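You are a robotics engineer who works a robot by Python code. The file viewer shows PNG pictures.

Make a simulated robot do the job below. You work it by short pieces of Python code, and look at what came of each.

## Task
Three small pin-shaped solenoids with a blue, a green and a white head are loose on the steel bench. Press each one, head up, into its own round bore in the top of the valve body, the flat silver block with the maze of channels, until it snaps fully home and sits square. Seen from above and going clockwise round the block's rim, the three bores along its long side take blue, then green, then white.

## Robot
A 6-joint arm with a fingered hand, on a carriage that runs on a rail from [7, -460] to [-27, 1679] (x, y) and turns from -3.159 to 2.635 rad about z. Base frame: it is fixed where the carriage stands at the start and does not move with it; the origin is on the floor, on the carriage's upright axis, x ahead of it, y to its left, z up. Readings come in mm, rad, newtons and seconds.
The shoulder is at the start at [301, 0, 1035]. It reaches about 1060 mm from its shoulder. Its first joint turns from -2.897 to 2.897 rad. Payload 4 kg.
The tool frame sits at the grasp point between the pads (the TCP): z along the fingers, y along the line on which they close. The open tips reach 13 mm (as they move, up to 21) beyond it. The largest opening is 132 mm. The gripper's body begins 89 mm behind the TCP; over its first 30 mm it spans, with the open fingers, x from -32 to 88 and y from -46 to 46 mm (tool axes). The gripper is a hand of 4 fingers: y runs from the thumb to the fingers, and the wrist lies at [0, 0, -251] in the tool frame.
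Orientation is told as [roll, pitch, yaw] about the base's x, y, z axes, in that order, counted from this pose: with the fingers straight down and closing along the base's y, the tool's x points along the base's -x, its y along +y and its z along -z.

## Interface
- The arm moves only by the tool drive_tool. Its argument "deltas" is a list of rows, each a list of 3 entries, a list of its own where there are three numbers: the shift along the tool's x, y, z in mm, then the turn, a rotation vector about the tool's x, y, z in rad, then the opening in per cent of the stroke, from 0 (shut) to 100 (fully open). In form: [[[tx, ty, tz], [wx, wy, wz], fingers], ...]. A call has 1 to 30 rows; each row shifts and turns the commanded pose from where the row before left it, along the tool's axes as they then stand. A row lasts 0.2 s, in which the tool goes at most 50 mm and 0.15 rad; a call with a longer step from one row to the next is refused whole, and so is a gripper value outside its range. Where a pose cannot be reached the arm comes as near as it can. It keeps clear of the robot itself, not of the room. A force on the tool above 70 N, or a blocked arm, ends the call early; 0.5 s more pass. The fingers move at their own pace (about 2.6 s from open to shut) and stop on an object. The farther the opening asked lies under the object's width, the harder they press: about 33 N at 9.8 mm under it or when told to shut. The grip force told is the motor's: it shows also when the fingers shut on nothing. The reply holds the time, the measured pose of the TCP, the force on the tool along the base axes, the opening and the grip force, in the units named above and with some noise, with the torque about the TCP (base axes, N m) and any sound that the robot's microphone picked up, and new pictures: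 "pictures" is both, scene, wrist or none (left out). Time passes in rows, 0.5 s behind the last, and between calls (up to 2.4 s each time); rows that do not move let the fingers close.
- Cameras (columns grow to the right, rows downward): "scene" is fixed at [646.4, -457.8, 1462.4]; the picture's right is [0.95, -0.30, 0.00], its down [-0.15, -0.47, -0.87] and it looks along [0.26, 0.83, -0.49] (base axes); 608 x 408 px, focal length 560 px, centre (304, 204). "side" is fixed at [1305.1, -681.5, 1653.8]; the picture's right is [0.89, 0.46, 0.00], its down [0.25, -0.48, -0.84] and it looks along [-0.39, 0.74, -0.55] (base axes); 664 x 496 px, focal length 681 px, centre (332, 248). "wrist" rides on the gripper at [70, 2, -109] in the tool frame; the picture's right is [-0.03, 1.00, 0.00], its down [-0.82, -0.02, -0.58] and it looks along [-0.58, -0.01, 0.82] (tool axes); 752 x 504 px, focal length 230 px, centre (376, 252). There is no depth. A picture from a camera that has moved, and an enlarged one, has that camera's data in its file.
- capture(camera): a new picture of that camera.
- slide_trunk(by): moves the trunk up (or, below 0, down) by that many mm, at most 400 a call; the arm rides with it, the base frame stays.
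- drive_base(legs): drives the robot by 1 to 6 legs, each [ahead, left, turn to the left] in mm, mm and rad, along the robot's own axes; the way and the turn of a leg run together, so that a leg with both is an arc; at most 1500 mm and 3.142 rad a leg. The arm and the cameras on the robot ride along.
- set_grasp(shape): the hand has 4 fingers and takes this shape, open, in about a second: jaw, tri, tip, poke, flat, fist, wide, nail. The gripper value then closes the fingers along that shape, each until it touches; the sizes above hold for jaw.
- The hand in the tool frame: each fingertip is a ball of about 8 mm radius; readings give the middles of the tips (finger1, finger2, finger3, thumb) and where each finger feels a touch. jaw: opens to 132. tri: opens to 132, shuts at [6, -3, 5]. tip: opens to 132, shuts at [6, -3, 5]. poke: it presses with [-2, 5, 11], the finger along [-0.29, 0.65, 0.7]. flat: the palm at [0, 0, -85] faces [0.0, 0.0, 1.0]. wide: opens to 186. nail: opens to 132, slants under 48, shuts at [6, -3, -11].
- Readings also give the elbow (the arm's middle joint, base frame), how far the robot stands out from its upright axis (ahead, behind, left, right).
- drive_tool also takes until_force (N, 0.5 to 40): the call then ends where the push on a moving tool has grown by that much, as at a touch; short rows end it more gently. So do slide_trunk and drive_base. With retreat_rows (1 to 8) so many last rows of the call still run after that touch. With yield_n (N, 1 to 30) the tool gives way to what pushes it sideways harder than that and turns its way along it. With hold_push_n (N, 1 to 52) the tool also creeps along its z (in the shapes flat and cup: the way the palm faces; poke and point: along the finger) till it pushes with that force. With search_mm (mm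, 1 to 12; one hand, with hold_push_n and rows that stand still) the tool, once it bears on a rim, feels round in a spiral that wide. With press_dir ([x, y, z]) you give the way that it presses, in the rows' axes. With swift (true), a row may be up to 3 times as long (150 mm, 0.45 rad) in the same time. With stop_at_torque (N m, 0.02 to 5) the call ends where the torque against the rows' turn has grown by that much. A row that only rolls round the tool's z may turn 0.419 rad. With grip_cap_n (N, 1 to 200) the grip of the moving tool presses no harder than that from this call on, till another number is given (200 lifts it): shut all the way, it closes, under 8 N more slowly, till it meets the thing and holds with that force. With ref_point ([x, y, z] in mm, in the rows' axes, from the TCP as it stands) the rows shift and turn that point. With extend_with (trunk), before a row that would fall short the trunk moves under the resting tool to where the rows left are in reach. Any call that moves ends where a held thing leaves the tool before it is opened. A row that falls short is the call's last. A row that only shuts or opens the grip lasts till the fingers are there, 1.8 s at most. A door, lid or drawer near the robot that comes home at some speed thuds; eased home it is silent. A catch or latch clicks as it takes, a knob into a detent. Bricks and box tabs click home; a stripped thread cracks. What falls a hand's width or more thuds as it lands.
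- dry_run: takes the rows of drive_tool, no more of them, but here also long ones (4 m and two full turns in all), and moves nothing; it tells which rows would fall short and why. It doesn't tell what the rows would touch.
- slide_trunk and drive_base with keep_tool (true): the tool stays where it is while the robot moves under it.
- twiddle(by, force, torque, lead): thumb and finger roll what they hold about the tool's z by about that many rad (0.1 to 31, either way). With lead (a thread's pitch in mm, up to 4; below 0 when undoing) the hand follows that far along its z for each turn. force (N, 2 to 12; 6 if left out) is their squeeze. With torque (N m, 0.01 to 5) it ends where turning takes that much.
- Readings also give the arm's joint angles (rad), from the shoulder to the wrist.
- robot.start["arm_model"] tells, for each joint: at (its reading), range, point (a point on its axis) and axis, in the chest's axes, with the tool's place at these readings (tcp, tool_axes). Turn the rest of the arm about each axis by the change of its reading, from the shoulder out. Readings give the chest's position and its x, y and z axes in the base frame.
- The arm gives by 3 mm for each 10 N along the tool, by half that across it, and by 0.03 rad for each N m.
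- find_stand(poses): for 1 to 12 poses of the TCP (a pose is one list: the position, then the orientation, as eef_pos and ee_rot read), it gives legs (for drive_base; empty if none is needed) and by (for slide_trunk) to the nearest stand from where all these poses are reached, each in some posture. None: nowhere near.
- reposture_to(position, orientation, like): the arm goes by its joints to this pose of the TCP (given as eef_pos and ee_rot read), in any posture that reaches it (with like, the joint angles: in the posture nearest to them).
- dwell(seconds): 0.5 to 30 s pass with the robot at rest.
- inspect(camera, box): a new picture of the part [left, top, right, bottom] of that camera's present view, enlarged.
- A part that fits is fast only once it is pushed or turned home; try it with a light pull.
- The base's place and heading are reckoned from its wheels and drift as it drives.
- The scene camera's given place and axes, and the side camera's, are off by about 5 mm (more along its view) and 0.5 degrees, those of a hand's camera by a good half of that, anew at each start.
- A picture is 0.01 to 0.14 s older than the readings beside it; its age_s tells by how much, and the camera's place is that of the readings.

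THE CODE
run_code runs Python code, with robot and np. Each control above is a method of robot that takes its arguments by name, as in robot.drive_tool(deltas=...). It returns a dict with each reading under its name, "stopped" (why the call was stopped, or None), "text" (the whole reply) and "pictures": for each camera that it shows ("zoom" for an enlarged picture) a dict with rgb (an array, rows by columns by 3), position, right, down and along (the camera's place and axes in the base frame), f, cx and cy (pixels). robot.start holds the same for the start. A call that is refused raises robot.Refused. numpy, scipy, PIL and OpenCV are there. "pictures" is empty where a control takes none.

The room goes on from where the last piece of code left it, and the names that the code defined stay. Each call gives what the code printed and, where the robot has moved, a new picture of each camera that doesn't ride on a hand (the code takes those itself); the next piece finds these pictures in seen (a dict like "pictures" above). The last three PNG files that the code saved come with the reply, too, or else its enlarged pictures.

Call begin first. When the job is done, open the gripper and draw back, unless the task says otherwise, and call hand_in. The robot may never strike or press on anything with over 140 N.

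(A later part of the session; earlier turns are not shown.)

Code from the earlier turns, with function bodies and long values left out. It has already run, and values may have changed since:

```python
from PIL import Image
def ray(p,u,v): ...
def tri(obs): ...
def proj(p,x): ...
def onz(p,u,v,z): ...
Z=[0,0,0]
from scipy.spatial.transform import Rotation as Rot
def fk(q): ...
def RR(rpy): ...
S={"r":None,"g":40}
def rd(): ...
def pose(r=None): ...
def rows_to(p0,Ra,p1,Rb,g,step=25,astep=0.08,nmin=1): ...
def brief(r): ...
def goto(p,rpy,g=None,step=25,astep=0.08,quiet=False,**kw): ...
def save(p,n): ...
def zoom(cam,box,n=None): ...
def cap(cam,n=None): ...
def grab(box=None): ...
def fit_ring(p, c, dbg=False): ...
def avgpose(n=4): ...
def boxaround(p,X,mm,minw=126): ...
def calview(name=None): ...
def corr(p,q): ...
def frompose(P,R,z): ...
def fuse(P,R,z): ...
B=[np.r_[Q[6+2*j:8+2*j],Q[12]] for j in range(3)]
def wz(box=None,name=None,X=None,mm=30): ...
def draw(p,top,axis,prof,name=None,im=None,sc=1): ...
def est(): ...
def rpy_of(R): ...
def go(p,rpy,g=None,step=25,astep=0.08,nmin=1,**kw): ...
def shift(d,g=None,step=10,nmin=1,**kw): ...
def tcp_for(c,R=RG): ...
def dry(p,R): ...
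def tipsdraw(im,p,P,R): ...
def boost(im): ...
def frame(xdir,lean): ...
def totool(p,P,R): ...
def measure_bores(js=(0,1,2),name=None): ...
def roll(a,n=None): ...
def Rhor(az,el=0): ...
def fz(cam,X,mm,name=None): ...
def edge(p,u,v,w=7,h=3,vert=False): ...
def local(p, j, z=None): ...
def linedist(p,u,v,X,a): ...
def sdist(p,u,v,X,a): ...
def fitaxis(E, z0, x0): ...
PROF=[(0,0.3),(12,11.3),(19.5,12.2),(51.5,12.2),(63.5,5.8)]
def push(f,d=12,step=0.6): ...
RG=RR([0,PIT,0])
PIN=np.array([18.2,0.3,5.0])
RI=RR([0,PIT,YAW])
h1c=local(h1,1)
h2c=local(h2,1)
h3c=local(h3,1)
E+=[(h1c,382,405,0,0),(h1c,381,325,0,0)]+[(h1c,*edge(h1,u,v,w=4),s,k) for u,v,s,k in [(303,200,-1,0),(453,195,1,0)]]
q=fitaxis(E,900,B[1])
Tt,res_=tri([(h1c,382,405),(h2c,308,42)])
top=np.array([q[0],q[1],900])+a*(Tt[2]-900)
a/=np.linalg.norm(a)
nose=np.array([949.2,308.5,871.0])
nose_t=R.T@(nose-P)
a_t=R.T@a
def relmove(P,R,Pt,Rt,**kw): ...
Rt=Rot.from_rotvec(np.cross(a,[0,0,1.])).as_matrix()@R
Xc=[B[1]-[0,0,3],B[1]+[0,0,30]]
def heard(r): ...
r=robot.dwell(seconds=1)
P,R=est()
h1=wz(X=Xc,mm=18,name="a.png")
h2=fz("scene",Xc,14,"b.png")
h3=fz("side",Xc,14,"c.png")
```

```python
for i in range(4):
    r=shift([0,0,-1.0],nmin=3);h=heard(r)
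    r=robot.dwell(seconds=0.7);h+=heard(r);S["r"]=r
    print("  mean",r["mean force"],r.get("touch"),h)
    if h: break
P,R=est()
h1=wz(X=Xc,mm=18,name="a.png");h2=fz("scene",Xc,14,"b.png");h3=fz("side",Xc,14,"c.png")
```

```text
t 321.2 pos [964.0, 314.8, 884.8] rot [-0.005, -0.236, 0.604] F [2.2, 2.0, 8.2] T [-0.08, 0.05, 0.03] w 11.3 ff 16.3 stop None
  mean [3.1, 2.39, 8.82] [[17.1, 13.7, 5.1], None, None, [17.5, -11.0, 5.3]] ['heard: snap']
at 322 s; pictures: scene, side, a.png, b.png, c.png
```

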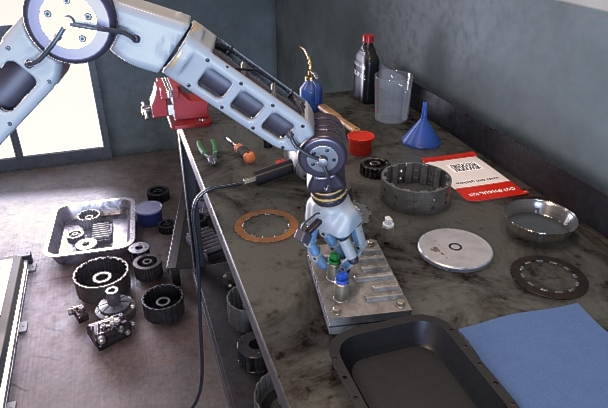

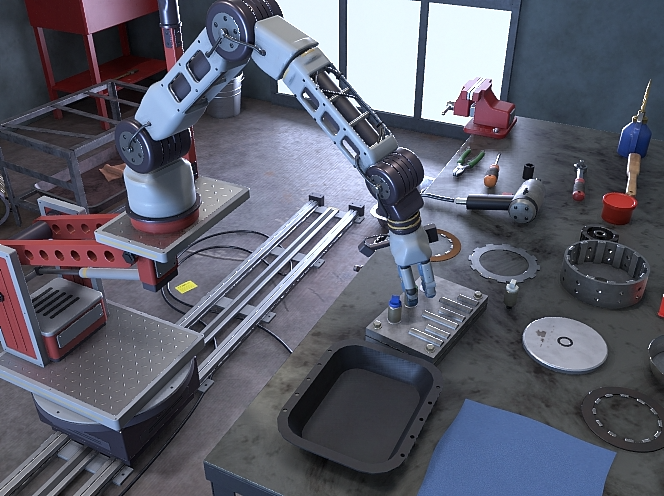

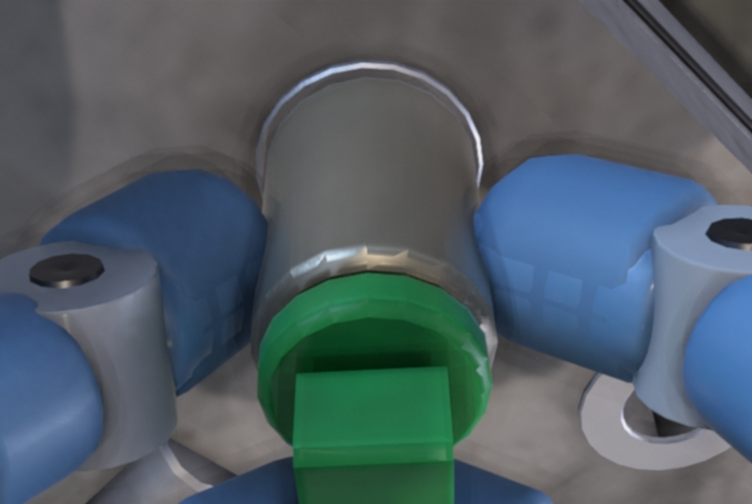

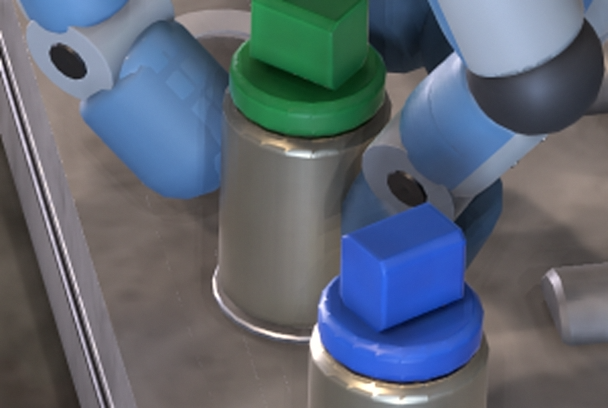

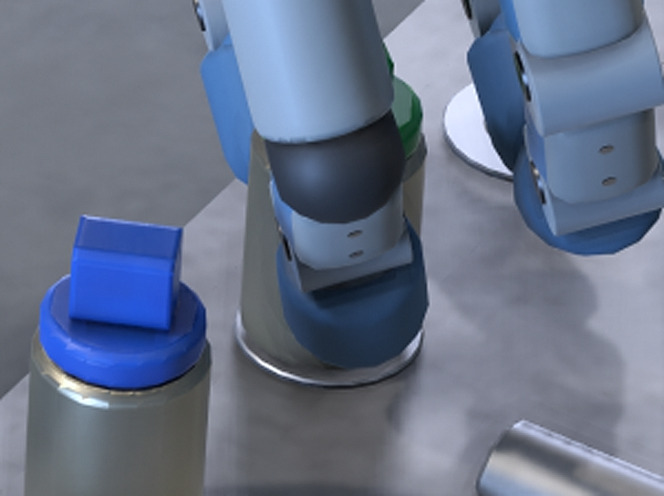

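```python
for i in range(7):
    r=shift([0,0,0.9],nmin=2);h=heard(r)
    r=robot.dwell(seconds=0.7);h+=heard(r);S["r"]=r
    print("  mean",r["mean force"],h)
    if r["mean force"][2]<-3: break
h2b=fz("scene",Xc,14)
r=shift([0,0,-1.0],nmin=2)
r=robot.drive_tool(deltas=[[Z,Z,g] for g in [18,24,30]]);S["g"]=30;S["r"]=r;brief(r)
r=robot.dwell(seconds=1);S["r"]=r;print(r["fingertips"],r.get("touch"),r["mean force"])
r=shift([0,0,50],step=5,until_force=3)
h2c_=fz("scene",Xc,14)
Image.fromarray(np.hstack([i["rgb"][:,190:440] for i in [h2,h2b,h2c_]])).save("a.png")
```

```text
t 322.9 pos [964.0, 314.8, 884.8] rot [-0.006, -0.235, 0.602] F [2.5, 1.8, 8.6] T [-0.07, 0.05, -0.01] w 11.3 ff 16.0 stop None
  mean [3.14, 1.86, 6.92] []
t 324.5 pos [963.6, 316.2, 885.0] rot [-0.006, -0.238, 0.604] F [3.9, 1.5, 5.3] T [-0.02, 0.05, -0.01] w 11.4 ff 16.6 stop None
  mean [3.48, 2.65, 6.42] []
t 326.1 pos [963.6, 316.2, 885.1] rot [-0.006, -0.238, 0.604] F [3.0, 2.2, 4.5] T [-0.07, -0.04, 0.01] w 11.4 ff 15.6 stop None
  mean [3.48, 2.52, 4.15] []
t 327.7 pos [963.6, 316.1, 885.2] rot [-0.006, -0.238, 0.604] F [3.8, 1.4, 4.5] T [-0.02, 0.01, 0.03] w 11.3 ff 16.1 stop None
  mean [3.33, 2.29, 4.05] []
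t 329.3 pos [963.8, 316.1, 885.3] rot [-0.004, -0.237, 0.604] F [1.7, 2.7, 2.3] T [-0.03, 0.01, 0.01] w 11.3 ff 16.2 stop None
  mean [1.75, 2.5, 2.44] []
t 330.7 pos [963.9, 316.2, 885.9] rot [-0.004, -0.238, 0.604] F [2.6, 0.7, -0.2] T [-0.03, -0.05, 0.05] w 11.3 ff 16.6 stop None
  mean [2.96, -0.25, 0.39] []
t 331.8 pos [963.9, 316.3, 885.8] rot [-0.007, -0.238, 0.606] F [2.7, -0.2, 0.3] T [-0.07, 0.0, 0.0] w 11.3 ff 15.5 stop None
  mean [3.05, 0.08, 0.64] []
t 333.0 pos [963.9, 316.3, 885.8] rot [-0.007, -0.238, 0.606] F [2.7, 0.5, -0.6] T [-0.06, 0.0, 0.04] w 11.3 ff 16.1 stop None
t 335.1 pos [963.4, 314.4, 885.4] rot [-0.002, -0.236, 0.601] F [0.0, 0.6, -0.9] T [-0.01, 0.02, -0.04] w 40.3 ff 0.1 stop None
[[18.1, 27.3, 4.9], [-18.3, 28.2, 4.9], [-17.1, -28.1, 5.7], [18.5, -28.0, 4.3]] None [0.05, 0.1, 0.38]
t 338.6 pos [962.2, 314.7, 935.7] rot [-0.004, -0.237, 0.602] F [0.6, -0.1, -0.1] T [0.02, -0.02, -0.03] w 40.3 ff 0.0 stop None
at 339 s; pictures: scene, side, a.png
```

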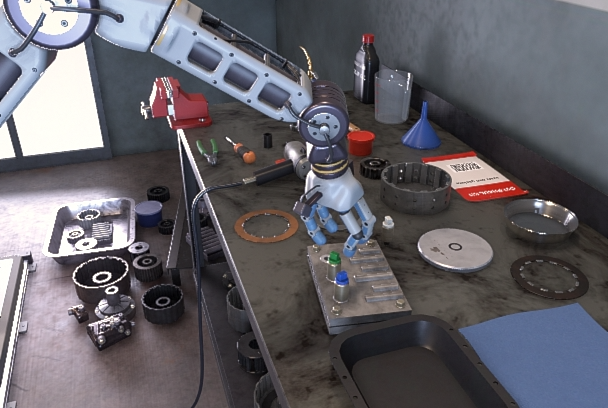

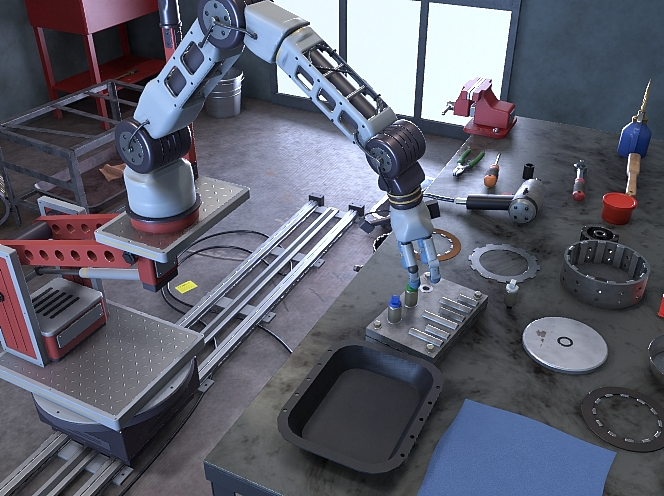

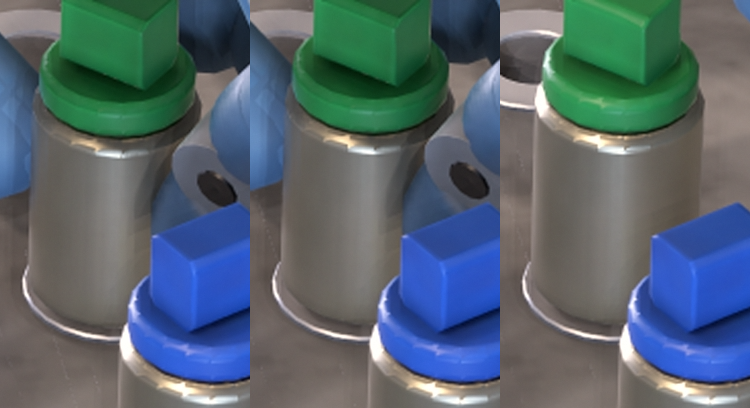

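```python
shift([0,0,15],step=8)
W=np.array([1111.8,426.5,882.7])
go(W+[-25,0,55]-RG@PIN,RG,38,step=18,astep=0.06)
go(W+[0,0,30]-RG@PIN,RG,38,step=8)
go(W+[0,0,14]-RG@PIN,RG,38,step=6,until_force=3)
P,R=est();print(S["r"]["joint angles"])
g1=wz(X=[W-[0,0,15]],mm=26)
draw(g1,W,[0,0,1],PROF,"a.png");
```

```text
t 339.5 pos [963.1, 315.6, 952.2] rot [-0.002, -0.235, 0.601] F [0.1, -0.2, 0.0] T [0.01, 0.02, -0.01] w 40.3 ff 0.0 stop None
t 342.6 pos [1103.8, 422.5, 944.4] rot [0.0, -0.219, 0.003] F [0.2, 0.4, 0.9] T [0.0, 0.0, 0.01] w 49.8 ff 0.1 stop None
t 344.4 pos [1127.9, 430.0, 922.6] rot [0.0, -0.22, -0.003] F [0.4, 0.9, -0.1] T [0.02, -0.02, -0.03] w 49.8 ff 0.1 stop None
t 346.1 pos [1129.7, 424.2, 905.7] rot [0.0, -0.221, -0.003] F [-0.4, -0.1, 0.2] T [-0.03, -0.05, -0.02] w 49.8 ff 0.1 stop None
[-0.052, 1.152, 0.0, 0.578, -0.014, 1.192, -1.504]
at 347 s; pictures: scene, side, a.png
```

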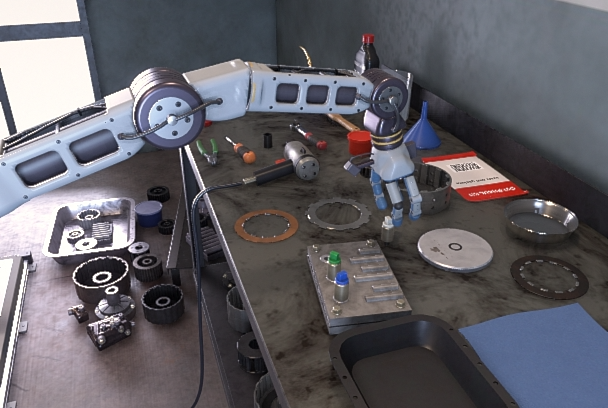

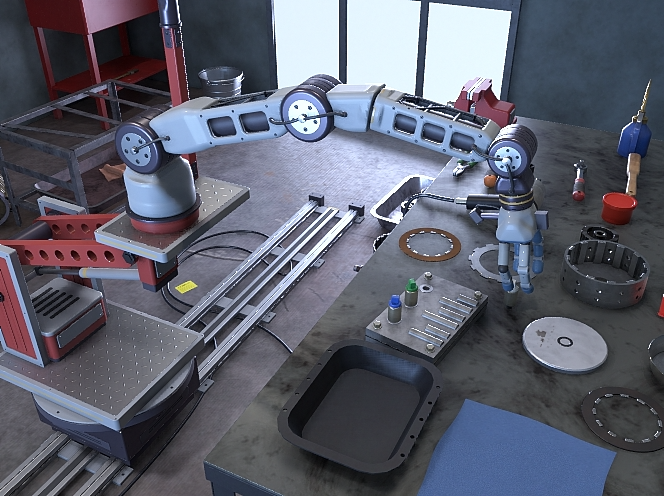

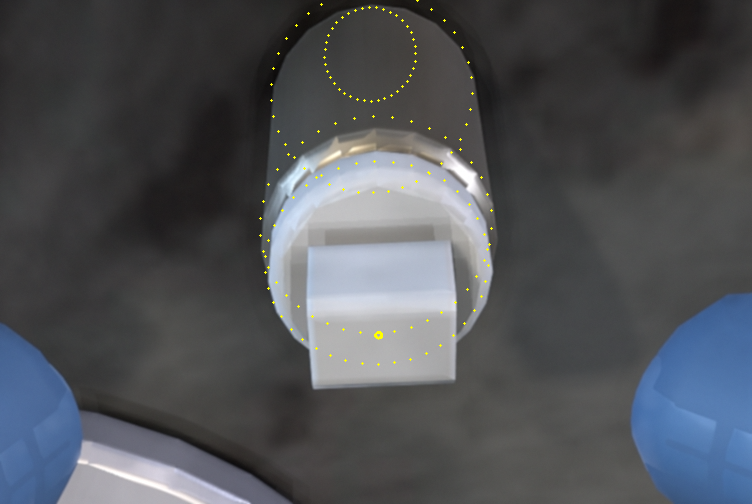

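```python
W=onz(g1,383,344,882.7);print(W)
GP=W-[0,0,27]
relmove(P,R,GP-RG@PIN,RG,step=5,until_force=3)
r=robot.drive_tool(deltas=[[Z,Z,29]]);S["g"]=29;robot.dwell(seconds=1)
P,R=est();print(R.T@(GP-P),S["r"]["fingertips"])
g2=wz(X=[W-[0,0,22]],mm=28)
im=draw(g2,W,[0,0,1],PROF);tipsdraw(im,g2,P,R);Image.fromarray(im).save("a.png")
Xg=[W-[0,0,63],W]
g3=fz("side",Xg,20,"b.png");g4=fz("scene",Xg,20,"c.png")
```

```text
[1112.772  426.892  882.7  ]
t 348.8 pos [1128.9, 426.4, 863.2] rot [0.0, -0.22, -0.003] F [-0.3, 0.9, -0.5] T [-0.02, 0.02, -0.02] w 49.8 ff 0.0 stop None
[17.112  0.103  4.369] [[17.9, 26.8, 4.8], [-17.9, 27.8, 5.1], [-17.9, -27.1, 4.3], [19.7, -26.5, 4.5]]
at 351 s; pictures: scene, side, a.png, b.png, c.png
```

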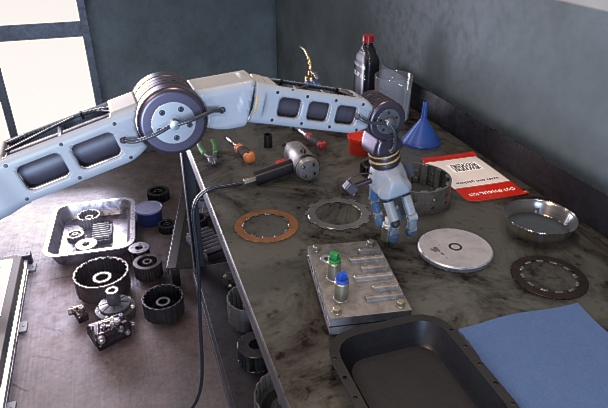

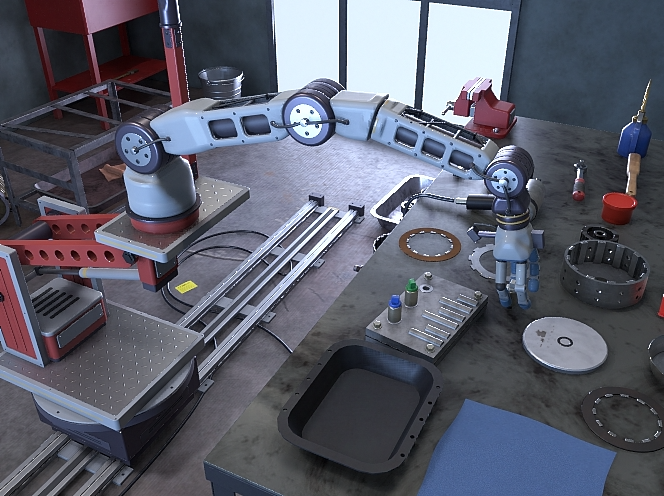

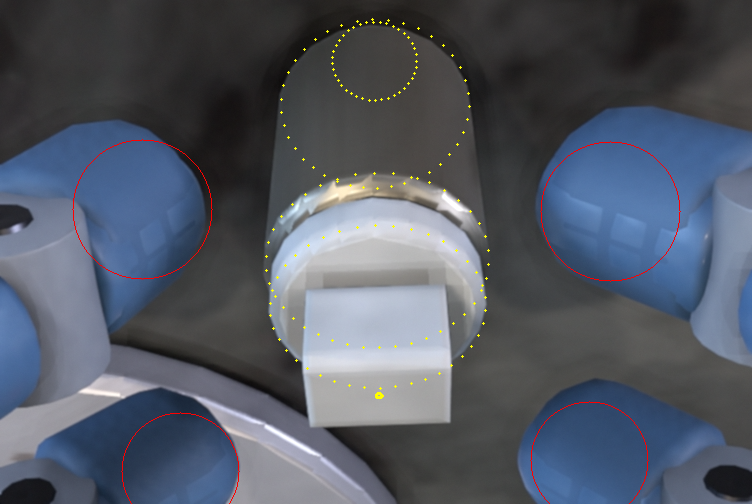

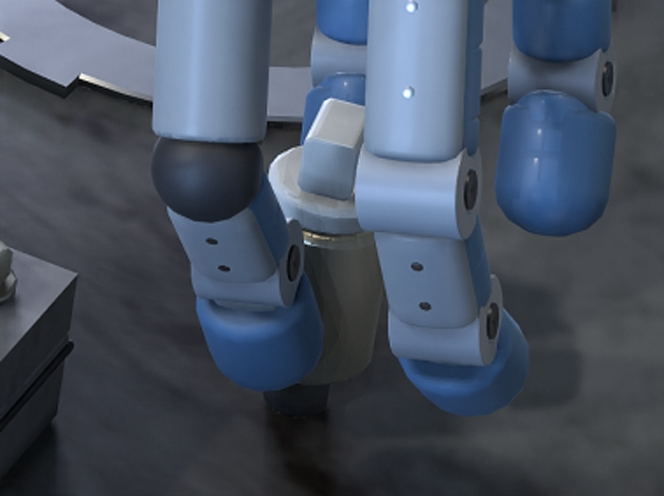

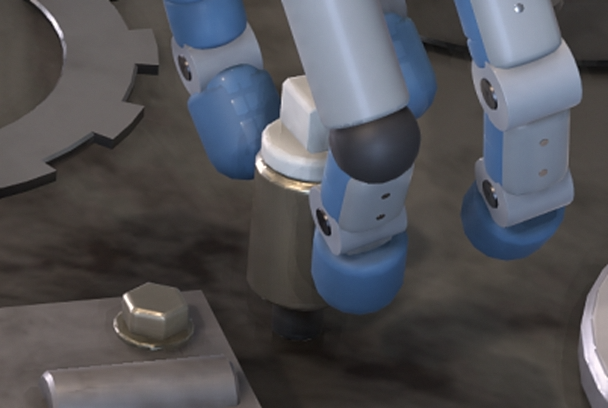

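```python
r=robot.drive_tool(deltas=[[[-0.25,-0.4,-0.2],Z,29]]*2);S["r"]=r
P,R=est();print(R.T@(GP-P))
r=robot.drive_tool(deltas=[[Z,Z,0]],grip_cap_n=6);S["g"]=0
r=robot.dwell(seconds=1.5);brief(r);print(r["mean force"],r["fingertips"],r.get("touch"))
r=robot.drive_tool(deltas=[[Z,Z,0]]*3,grip_cap_n=16)
r=robot.dwell(seconds=1.0);brief(r);print(r["mean force"],r["fingertips"],r.get("touch"));S["r"]=r
P,R=est()
g2=wz(X=[W-[0,0,22]],mm=28)
im=draw(g2,W,[0,0,1],PROF);Image.fromarray(im).save("a.png")
top_t=R.T@(W+[0,0.5,0]-P);a_t=R.T@np.array([0,0.01,1.]);nose_t=top_t-63.5*a_t
if r.get("touch") and r["touch"][0] and r["touch"][3]:
    r=shift([0,0,4],step=1);r=robot.dwell(seconds=1.5);print(r["mean force"],r.get("touch"))
    P,R=est();g2b=wz(X=[W-[0,0,18]],mm=28,name="b.png")
g3=fz("side",Xg,20,"c.png")
```

```text
[18.068 -0.866  5.021]
t 355.3 pos [1129.7, 427.7, 864.6] rot [0.0, -0.221, -0.003] F [-0.4, 0.7, -0.1] T [0.01, -0.01, -0.02] w 11.7 ff 5.8 stop None
[-0.26, -0.2, -0.12] [[18.6, 19.9, 5.4], [-18.0, 6.3, 4.8], [-17.9, -5.8, 4.8], [18.7, -15.8, 5.1]] [[17.6, 13.7, 5.4], None, None, [17.2, -12.1, 5.4]]
t 357.0 pos [1129.8, 426.1, 863.8] rot [0.0, -0.221, -0.003] F [-0.2, 0.3, 0.7] T [-0.01, 0.01, -0.04] w 11.6 ff 16.4 stop None
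[0.0, 0.05, -0.12] [[18.2, 19.6, 4.8], [-17.8, 5.8, 4.5], [-17.8, -4.5, 3.5], [18.7, -15.8, 5.1]] [[16.9, 14.0, 5.3], None, None, [16.7, -10.6, 4.7]]
t 358.7 pos [1128.9, 425.9, 867.7] rot [0.0, -0.221, -0.003] F [-0.8, -0.3, -0.8] T [0.01, 0.0, -0.01] w 11.6 ff 16.3 stop None
[-0.05, -0.12, -0.87] [[17.4, 13.3, 5.0], None, None, [17.9, -10.9, 4.9]]
at 361 s; pictures: scene, side, a.png, b.png, c.png
```

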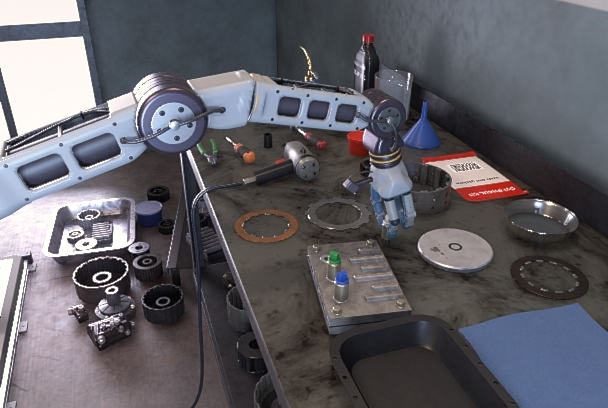

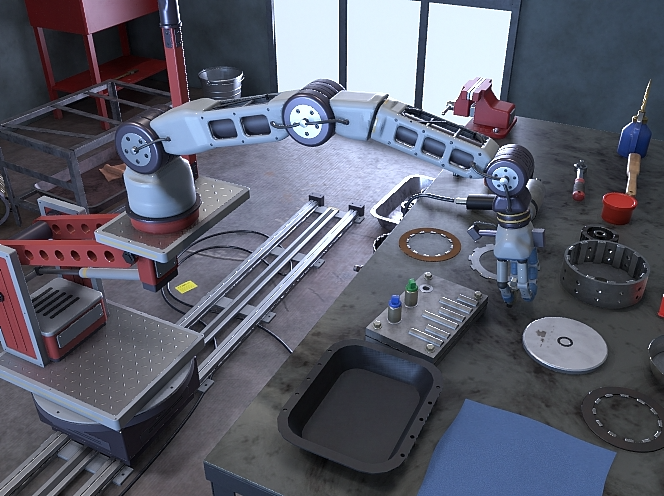

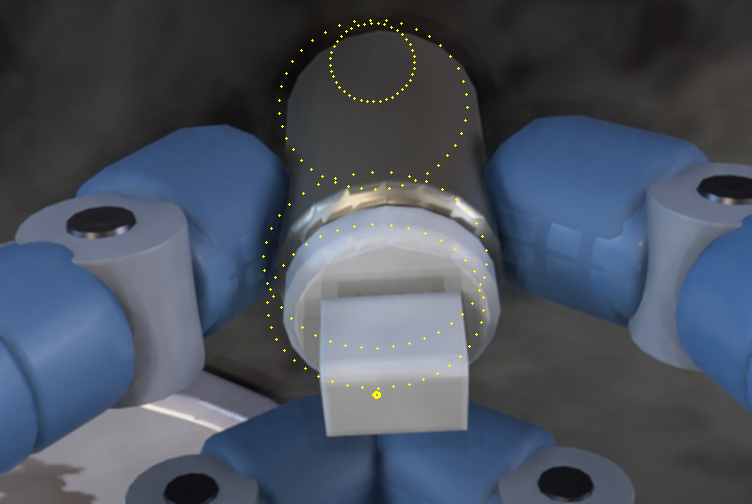

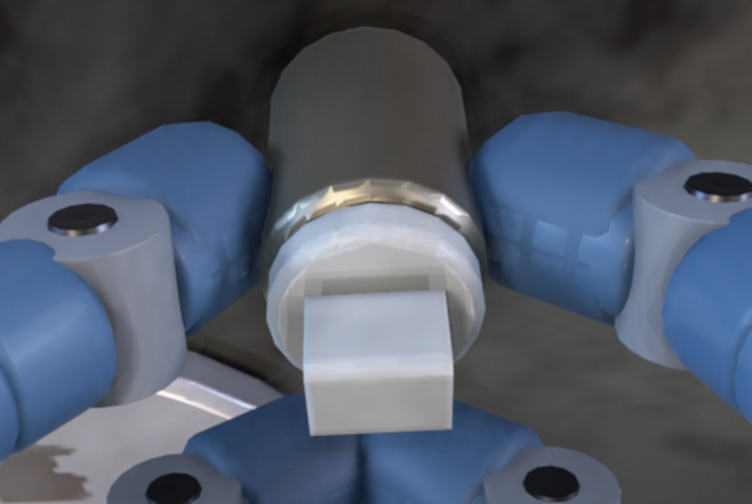

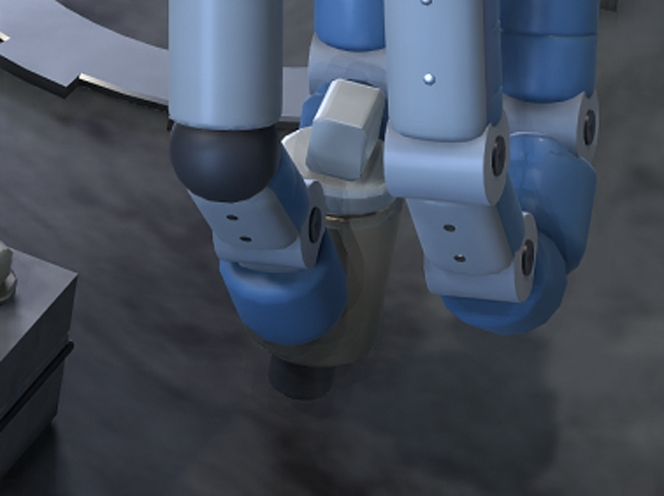

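```python
top_t=top_t+np.array([-0.4,1.0,0]);nose_t=top_t-63.5*a_t
r=shift([-14,0,58],step=8)
r=go(np.r_[B[2][:2],888]-RI@nose_t,RI,0,step=12,astep=0.05)
r=go(np.r_[B[2][:2],870]-RI@nose_t,RI,0,step=4,until_force=3)
P,R=est();print(S["r"].get("touch"),S["r"]["mean force"])
Xc=[B[2]-[0,0,3],B[2]+[0,0,75]]
h1=local(wz(X=Xc,mm=18),2);h2=local(fz("scene",Xc,14),2);h3=local(fz("side",Xc,14),2)
for h,n in [(h1,"a.png"),(h2,"b.png"),(h3,"c.png")]: draw(h,P+R@top_t,R@a_t,PROF,n)
print(P+R@nose_t,R@a_t)
```

```text
t 362.7 pos [1115.1, 425.4, 926.3] rot [0.0, -0.221, -0.003] F [-1.3, 0.3, -0.9] T [-0.03, -0.01, -0.02] w 11.6 ff 16.5 stop None
t 366.2 pos [973.9, 375.4, 932.5] rot [0.004, -0.218, 0.606] F [-0.3, 0.6, -1.6] T [0.03, 0.01, 0.02] w 11.6 ff 15.9 stop None
t 368.0 pos [974.1, 374.7, 915.2] rot [-0.003, -0.222, 0.598] F [0.8, 0.1, -1.7] T [0.01, 0.0, 0.0] w 11.6 ff 15.7 stop None
[[16.8, 14.4, 4.6], None, None, [17.0, -10.6, 4.9]] [0.47, 0.26, -1.2]
ring [ 0.589 -0.693  0.   ] 13.39 0.11
ring [-0.461 -1.217  0.   ] 13.41 0.12
ring [-0.517 -1.031  0.   ] 13.63 0.13
[960.057 366.131 871.15 ] [-0.008  0.009  1.   ]
at 369 s; pictures: scene, side, a.png, b.png, c.png
```

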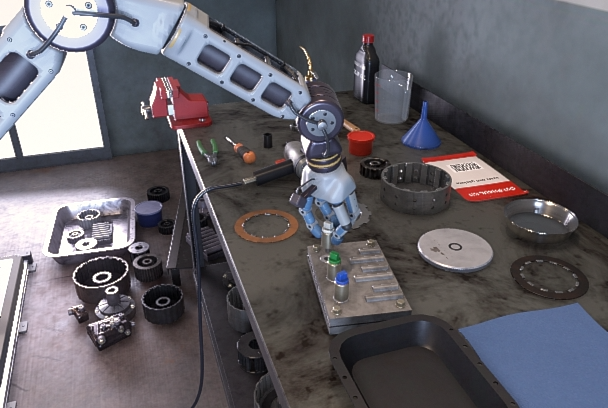

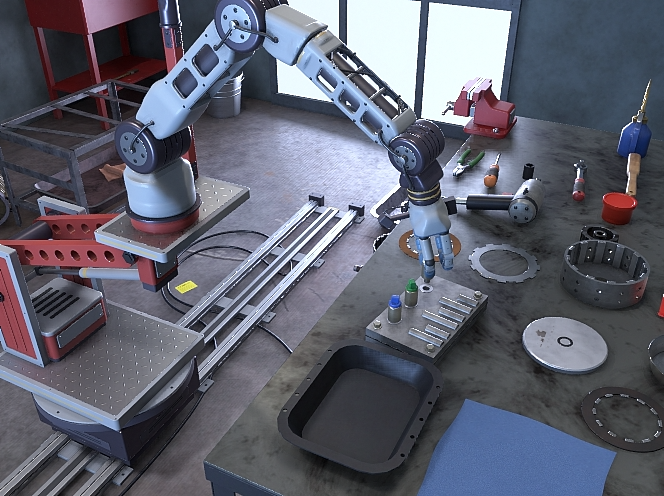

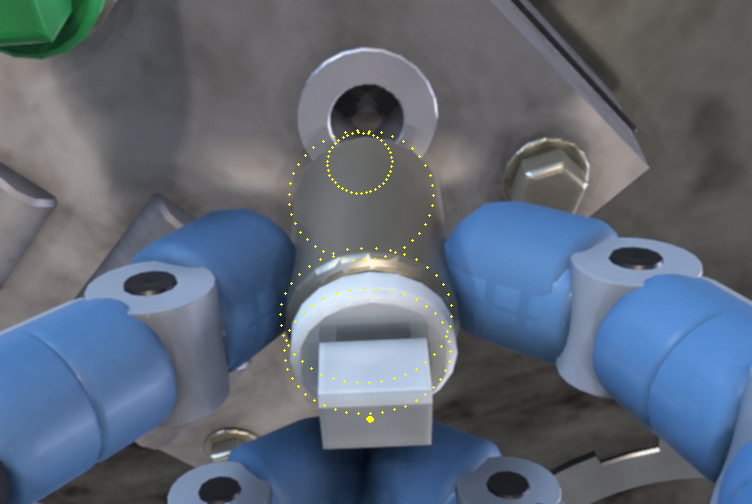

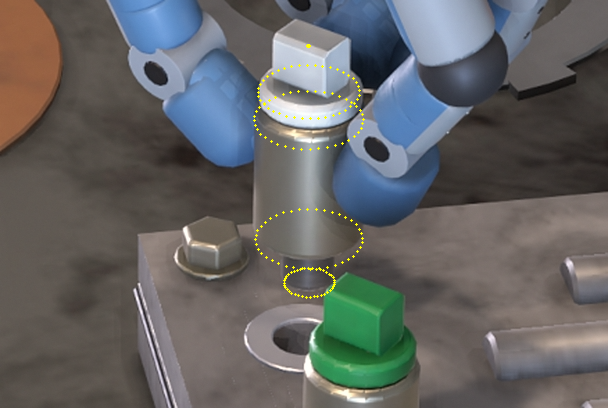

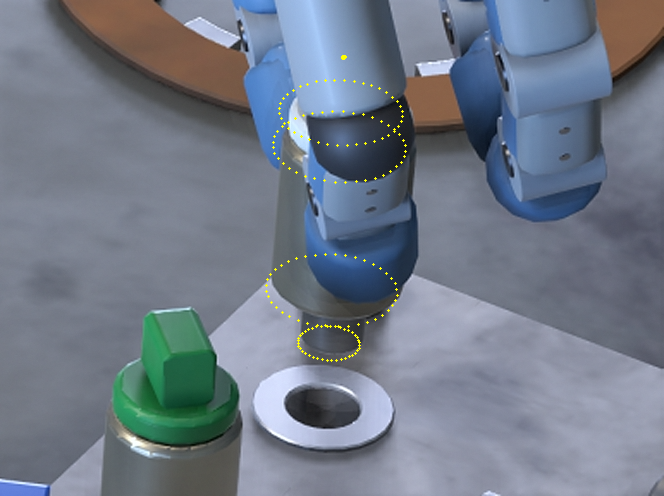

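```python
E=[(h2,*edge(h2,u,v,w=4),s,k) for u,v,s,k in [(254,185,-1,0),(253,205,-1,0),(253,228,-1,0),(361,232,1,0),(283,272,-1,1),(333,268,1,1)]]
E+=[(h2,312,36,0,0),(h2,310,98,0,0)]
E+=[(h3,*edge(h3,u,v,w=4),s,k) for u,v,s,k in [(279,185,-1,0),(276,225,-1,0),(273,265,-1,0),(301,328,-1,1),(364,330,1,1)]]
E+=[(h1,376,422,0,0),(h1,372,340,0,0)]+[(h1,*edge(h1,u,v,w=4),s,k) for u,v,s,k in [(294,215,-1,0),(441,210,1,0)]]
q=fitaxis(E,900,B[2])
a=np.array([q[2],q[3],1.]);a/=np.linalg.norm(a)
Tt,res_=tri([(h1,376,422),(h2,312,36)]);print(Tt,res_)
top=np.array([q[0],q[1],900])+a*(Tt[2]-900)
for h,n in [(h1,"a.png"),(h2,"b.png"),(h3,"c.png")]: draw(h,top,a,PROF,n)
print("nose",top-63.5*a,B[2])
```

```text
[960.535 368.125   0.013   0.015  12.311   5.774] [-0.35 -0.41  0.42 -0.08  0.17 -0.06 -0.01 -0.22  0.22  0.17  0.06 -0.2
  0.03 -0.03 -0.16 -0.31  0.13  0.   -0.07]
[960.043 367.69  935.542] [1.0, 1.0]
nose [960.169 367.694 872.048] [958.827 367.193 855.466]
at 369 s; pictures: a.png, b.png, c.png
```

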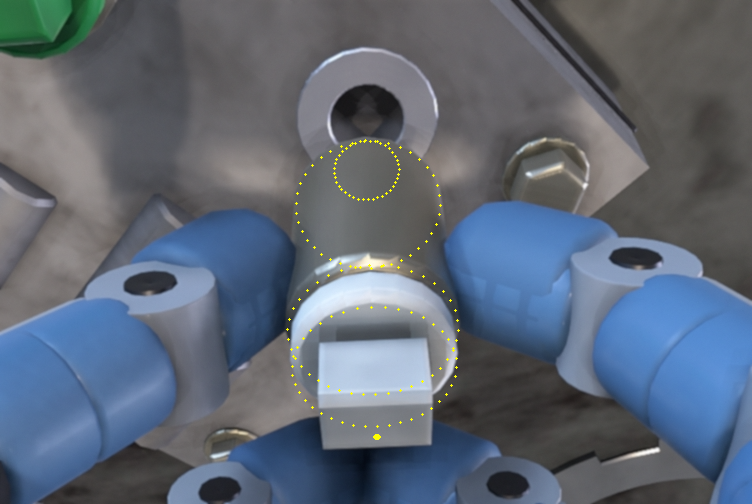

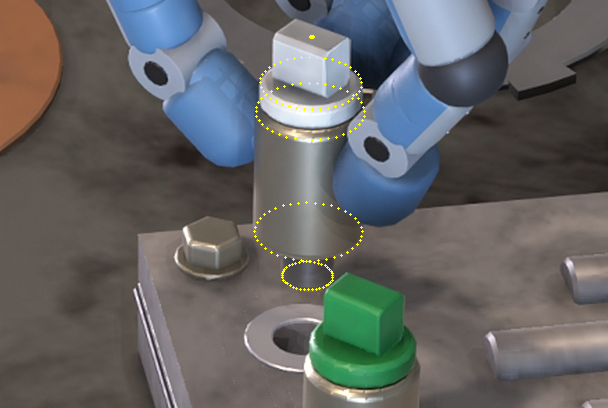

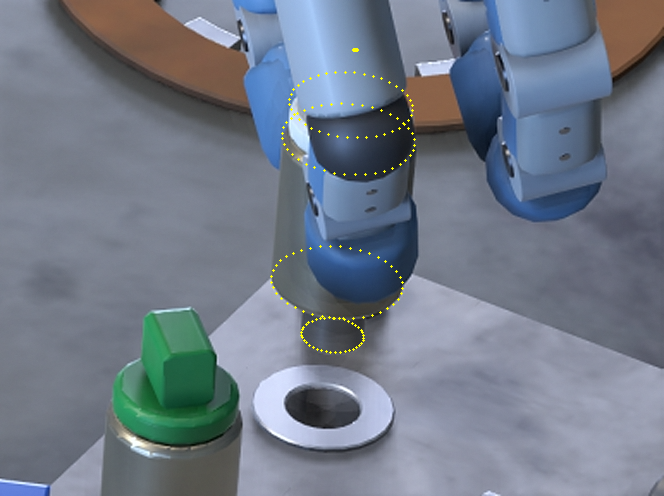

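```python
a=np.array([0.008,0.010,1.]);a/=np.linalg.norm(a)
nose=np.array([960.1,367.6,871.5])
nose_t=R.T@(nose-P);a_t=R.T@a;top_t=nose_t+63.5*a_t
Rt=Rot.from_rotvec(np.cross(a,[0,0,1.])).as_matrix()@R
relmove(P,R,np.r_[B[2][:2],858.5]-Rt@nose_t,Rt,until_force=3)
P,R=est();print("nose",P+R@nose_t,R@a_t)
Xc=[B[2]-[0,0,3],B[2]+[0,0,30]]
h1=wz(X=Xc,mm=18,name="a.png");h2=fz("scene",Xc,14,"b.png");h3=fz("side",Xc,14,"c.png")
```

```text
t 369.9 pos [971.7, 374.1, 900.6] rot [0.004, -0.23, 0.597] F [-0.1, 1.6, -0.6] T [0.02, -0.02, 0.0] w 11.6 ff 16.0 stop None
nose [957.293 368.079 856.442] [0.005 0.001 1.   ]
at 370 s; pictures: scene, side, a.png, b.png, c.png
```

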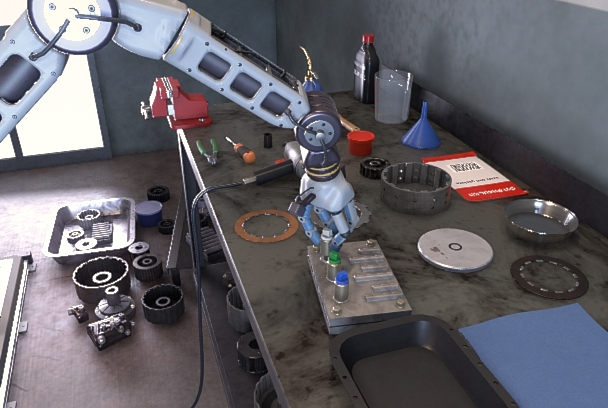

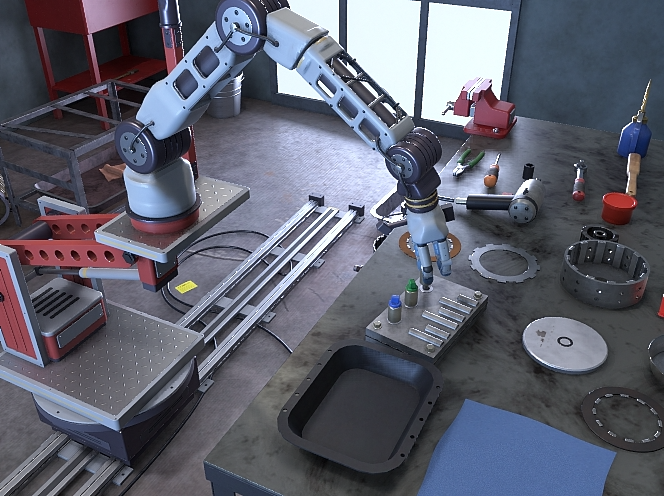

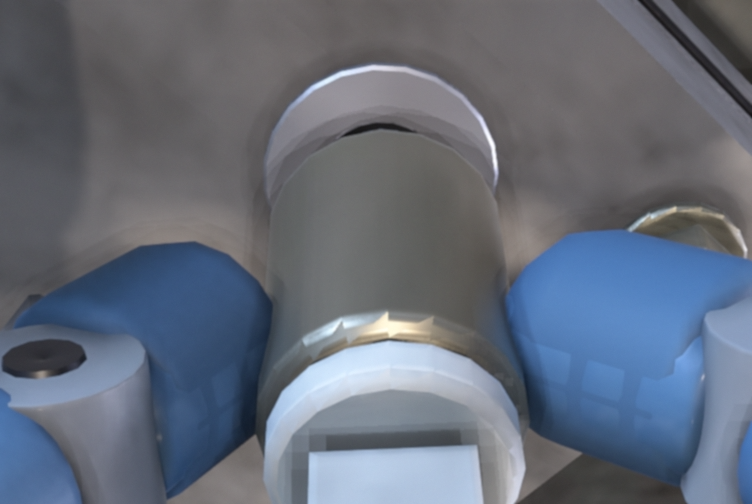

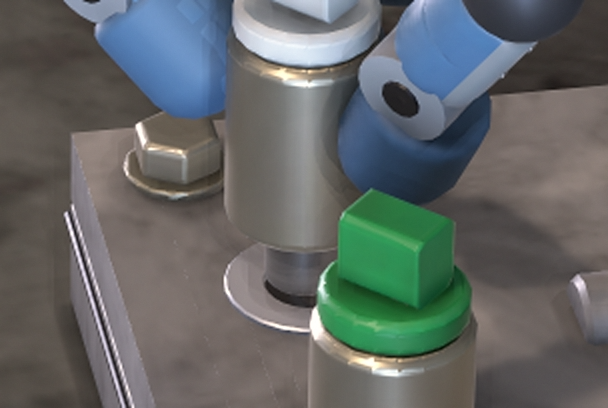

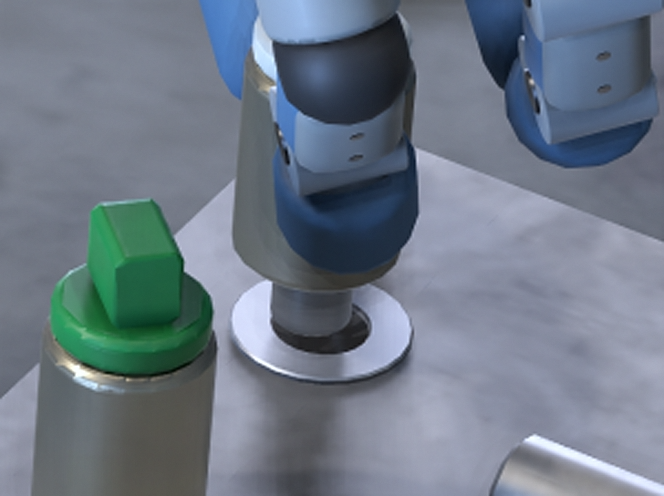

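```python
shift([1.45,0.55,0.3],nmin=3)
P,R=est();print("nose",P+R@nose_t,R@a_t)
h1=wz(X=Xc,mm=18,name="a.png");h2=fz("scene",Xc,14,"b.png");h3=fz("side",Xc,14,"c.png")
```

```text
t 371.3 pos [974.6, 374.0, 900.2] rot [0.004, -0.23, 0.597] F [0.2, 0.3, -0.7] T [0.02, -0.01, 0.03] w 11.6 ff 16.3 stop None
nose [960.398 367.679 856.807] [0.004 0.001 1.   ]
at 372 s; pictures: scene, side, a.png, b.png, c.png
```

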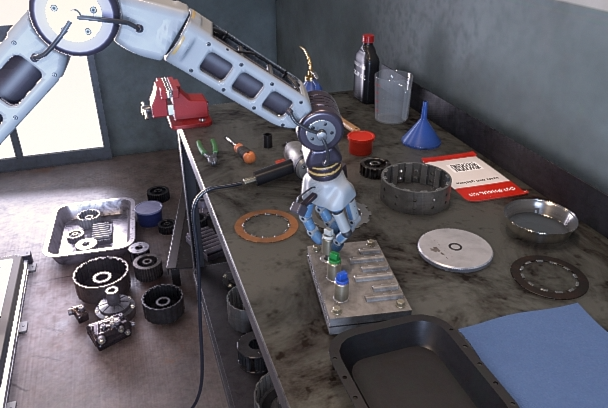

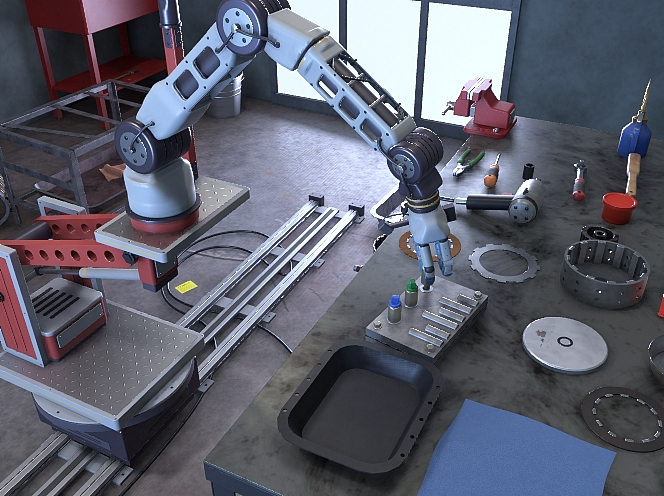

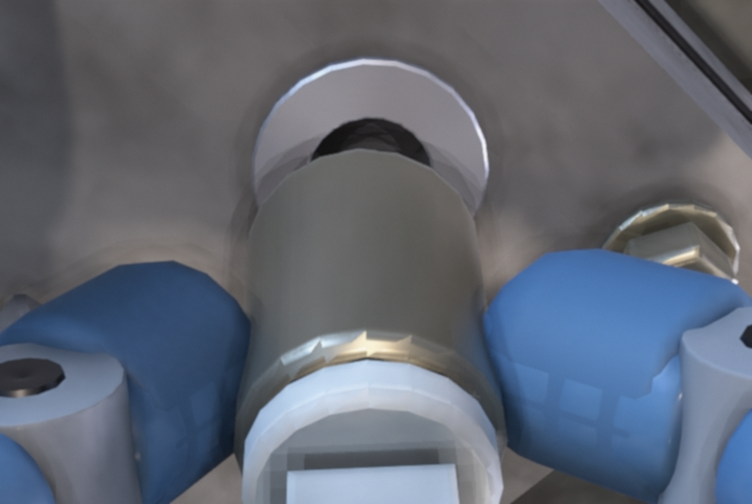

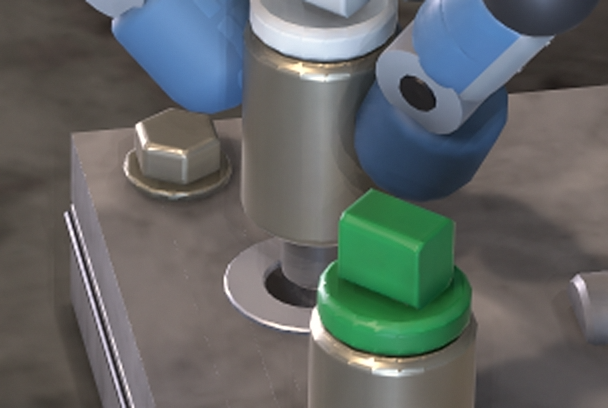

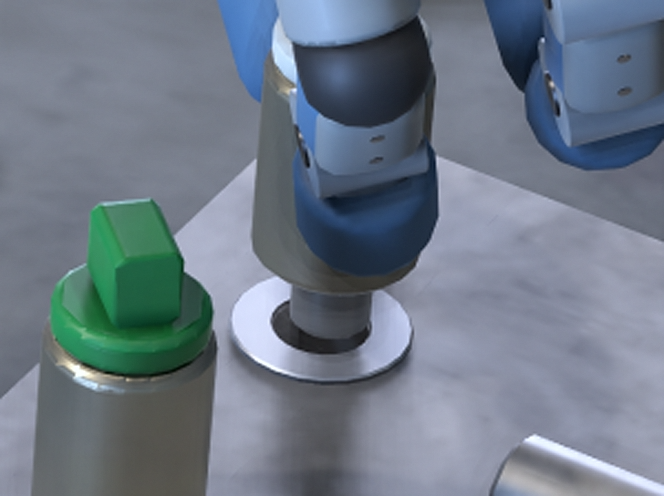

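```python
shift([-0.6,0.1,-1.5],nmin=3,until_force=3)
P,R=est();print("nose",P+R@nose_t,R@a_t,S["r"]["mean force"])
h1=wz(X=Xc,mm=18,name="a.png");h2=fz("scene",Xc,14,"b.png");h3=fz("side",Xc,14,"c.png")
```

```text
t 372.8 pos [972.2, 375.1, 900.3] rot [0.004, -0.23, 0.597] F [-0.2, 0.9, -1.7] T [0.0, -0.03, -0.01] w 11.6 ff 16.0 stop None
nose [958.44  367.828 855.669] [0.005 0.002 1.   ] [-0.06, 0.04, -1.02]
at 373 s; pictures: scene, side, a.png, b.png, c.png
```

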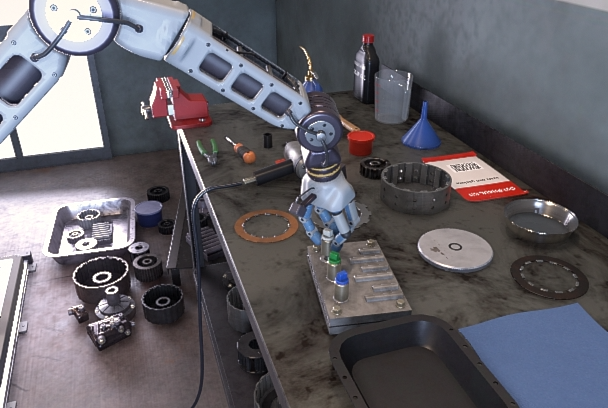

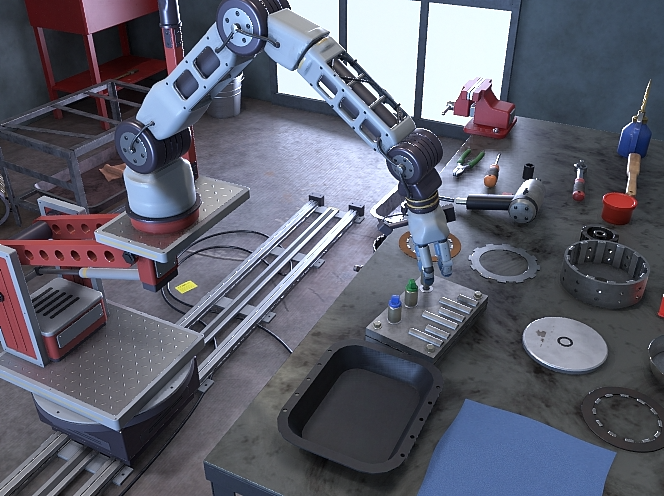

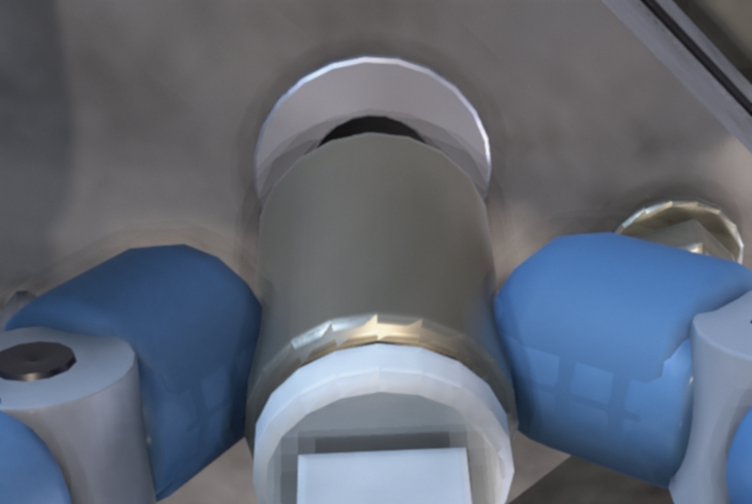

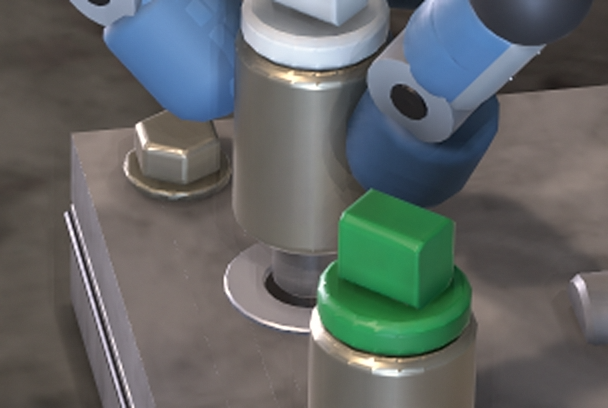

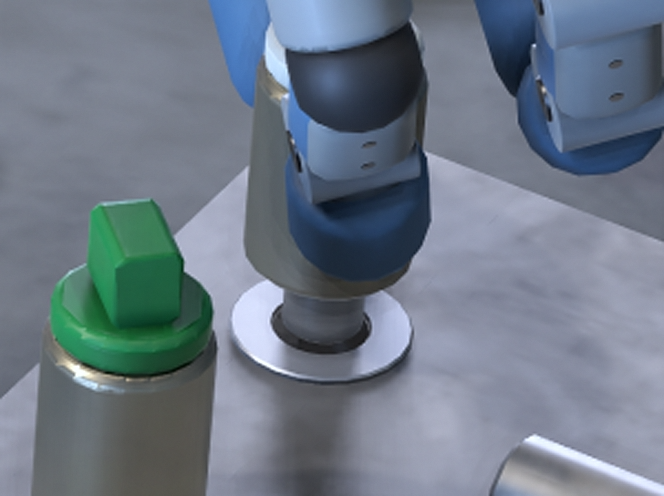

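```python
r=shift([0,0,-16.5],step=0.7,until_force=7);h=heard(r)
r=robot.dwell(seconds=1);h+=heard(r);S["r"]=r;print(r["mean force"],h)
P,R=est();print("nose",P+R@nose_t,R@a_t)
if not h and (P+R@nose_t)[2]<845:
    for i in range(5):
        r=shift([0,0,-1.0],nmin=3);h=heard(r)
        r=robot.dwell(seconds=0.7);h+=heard(r);S["r"]=r
        print("  mean",r["mean force"],r.get("touch"),h)
        if h or r["mean force"][2]>15: break
P,R=est()
h1=wz(X=Xc,mm=18,name="a.png");h2=fz("scene",Xc,14,"b.png");h3=fz("side",Xc,14,"c.png")
```

```text
t 378.6 pos [972.6, 373.9, 885.9] rot [0.002, -0.23, 0.597] F [0.8, 1.7, 4.5] T [0.0, 0.05, -0.04] w 11.8 ff 16.1 stop None
[1.66, 1.8, 6.09] ['heard: snap']
nose [959.057 367.736 842.233] [0.004 0.003 1.   ]
at 381 s; pictures: scene, side, a.png, b.png, c.png
```

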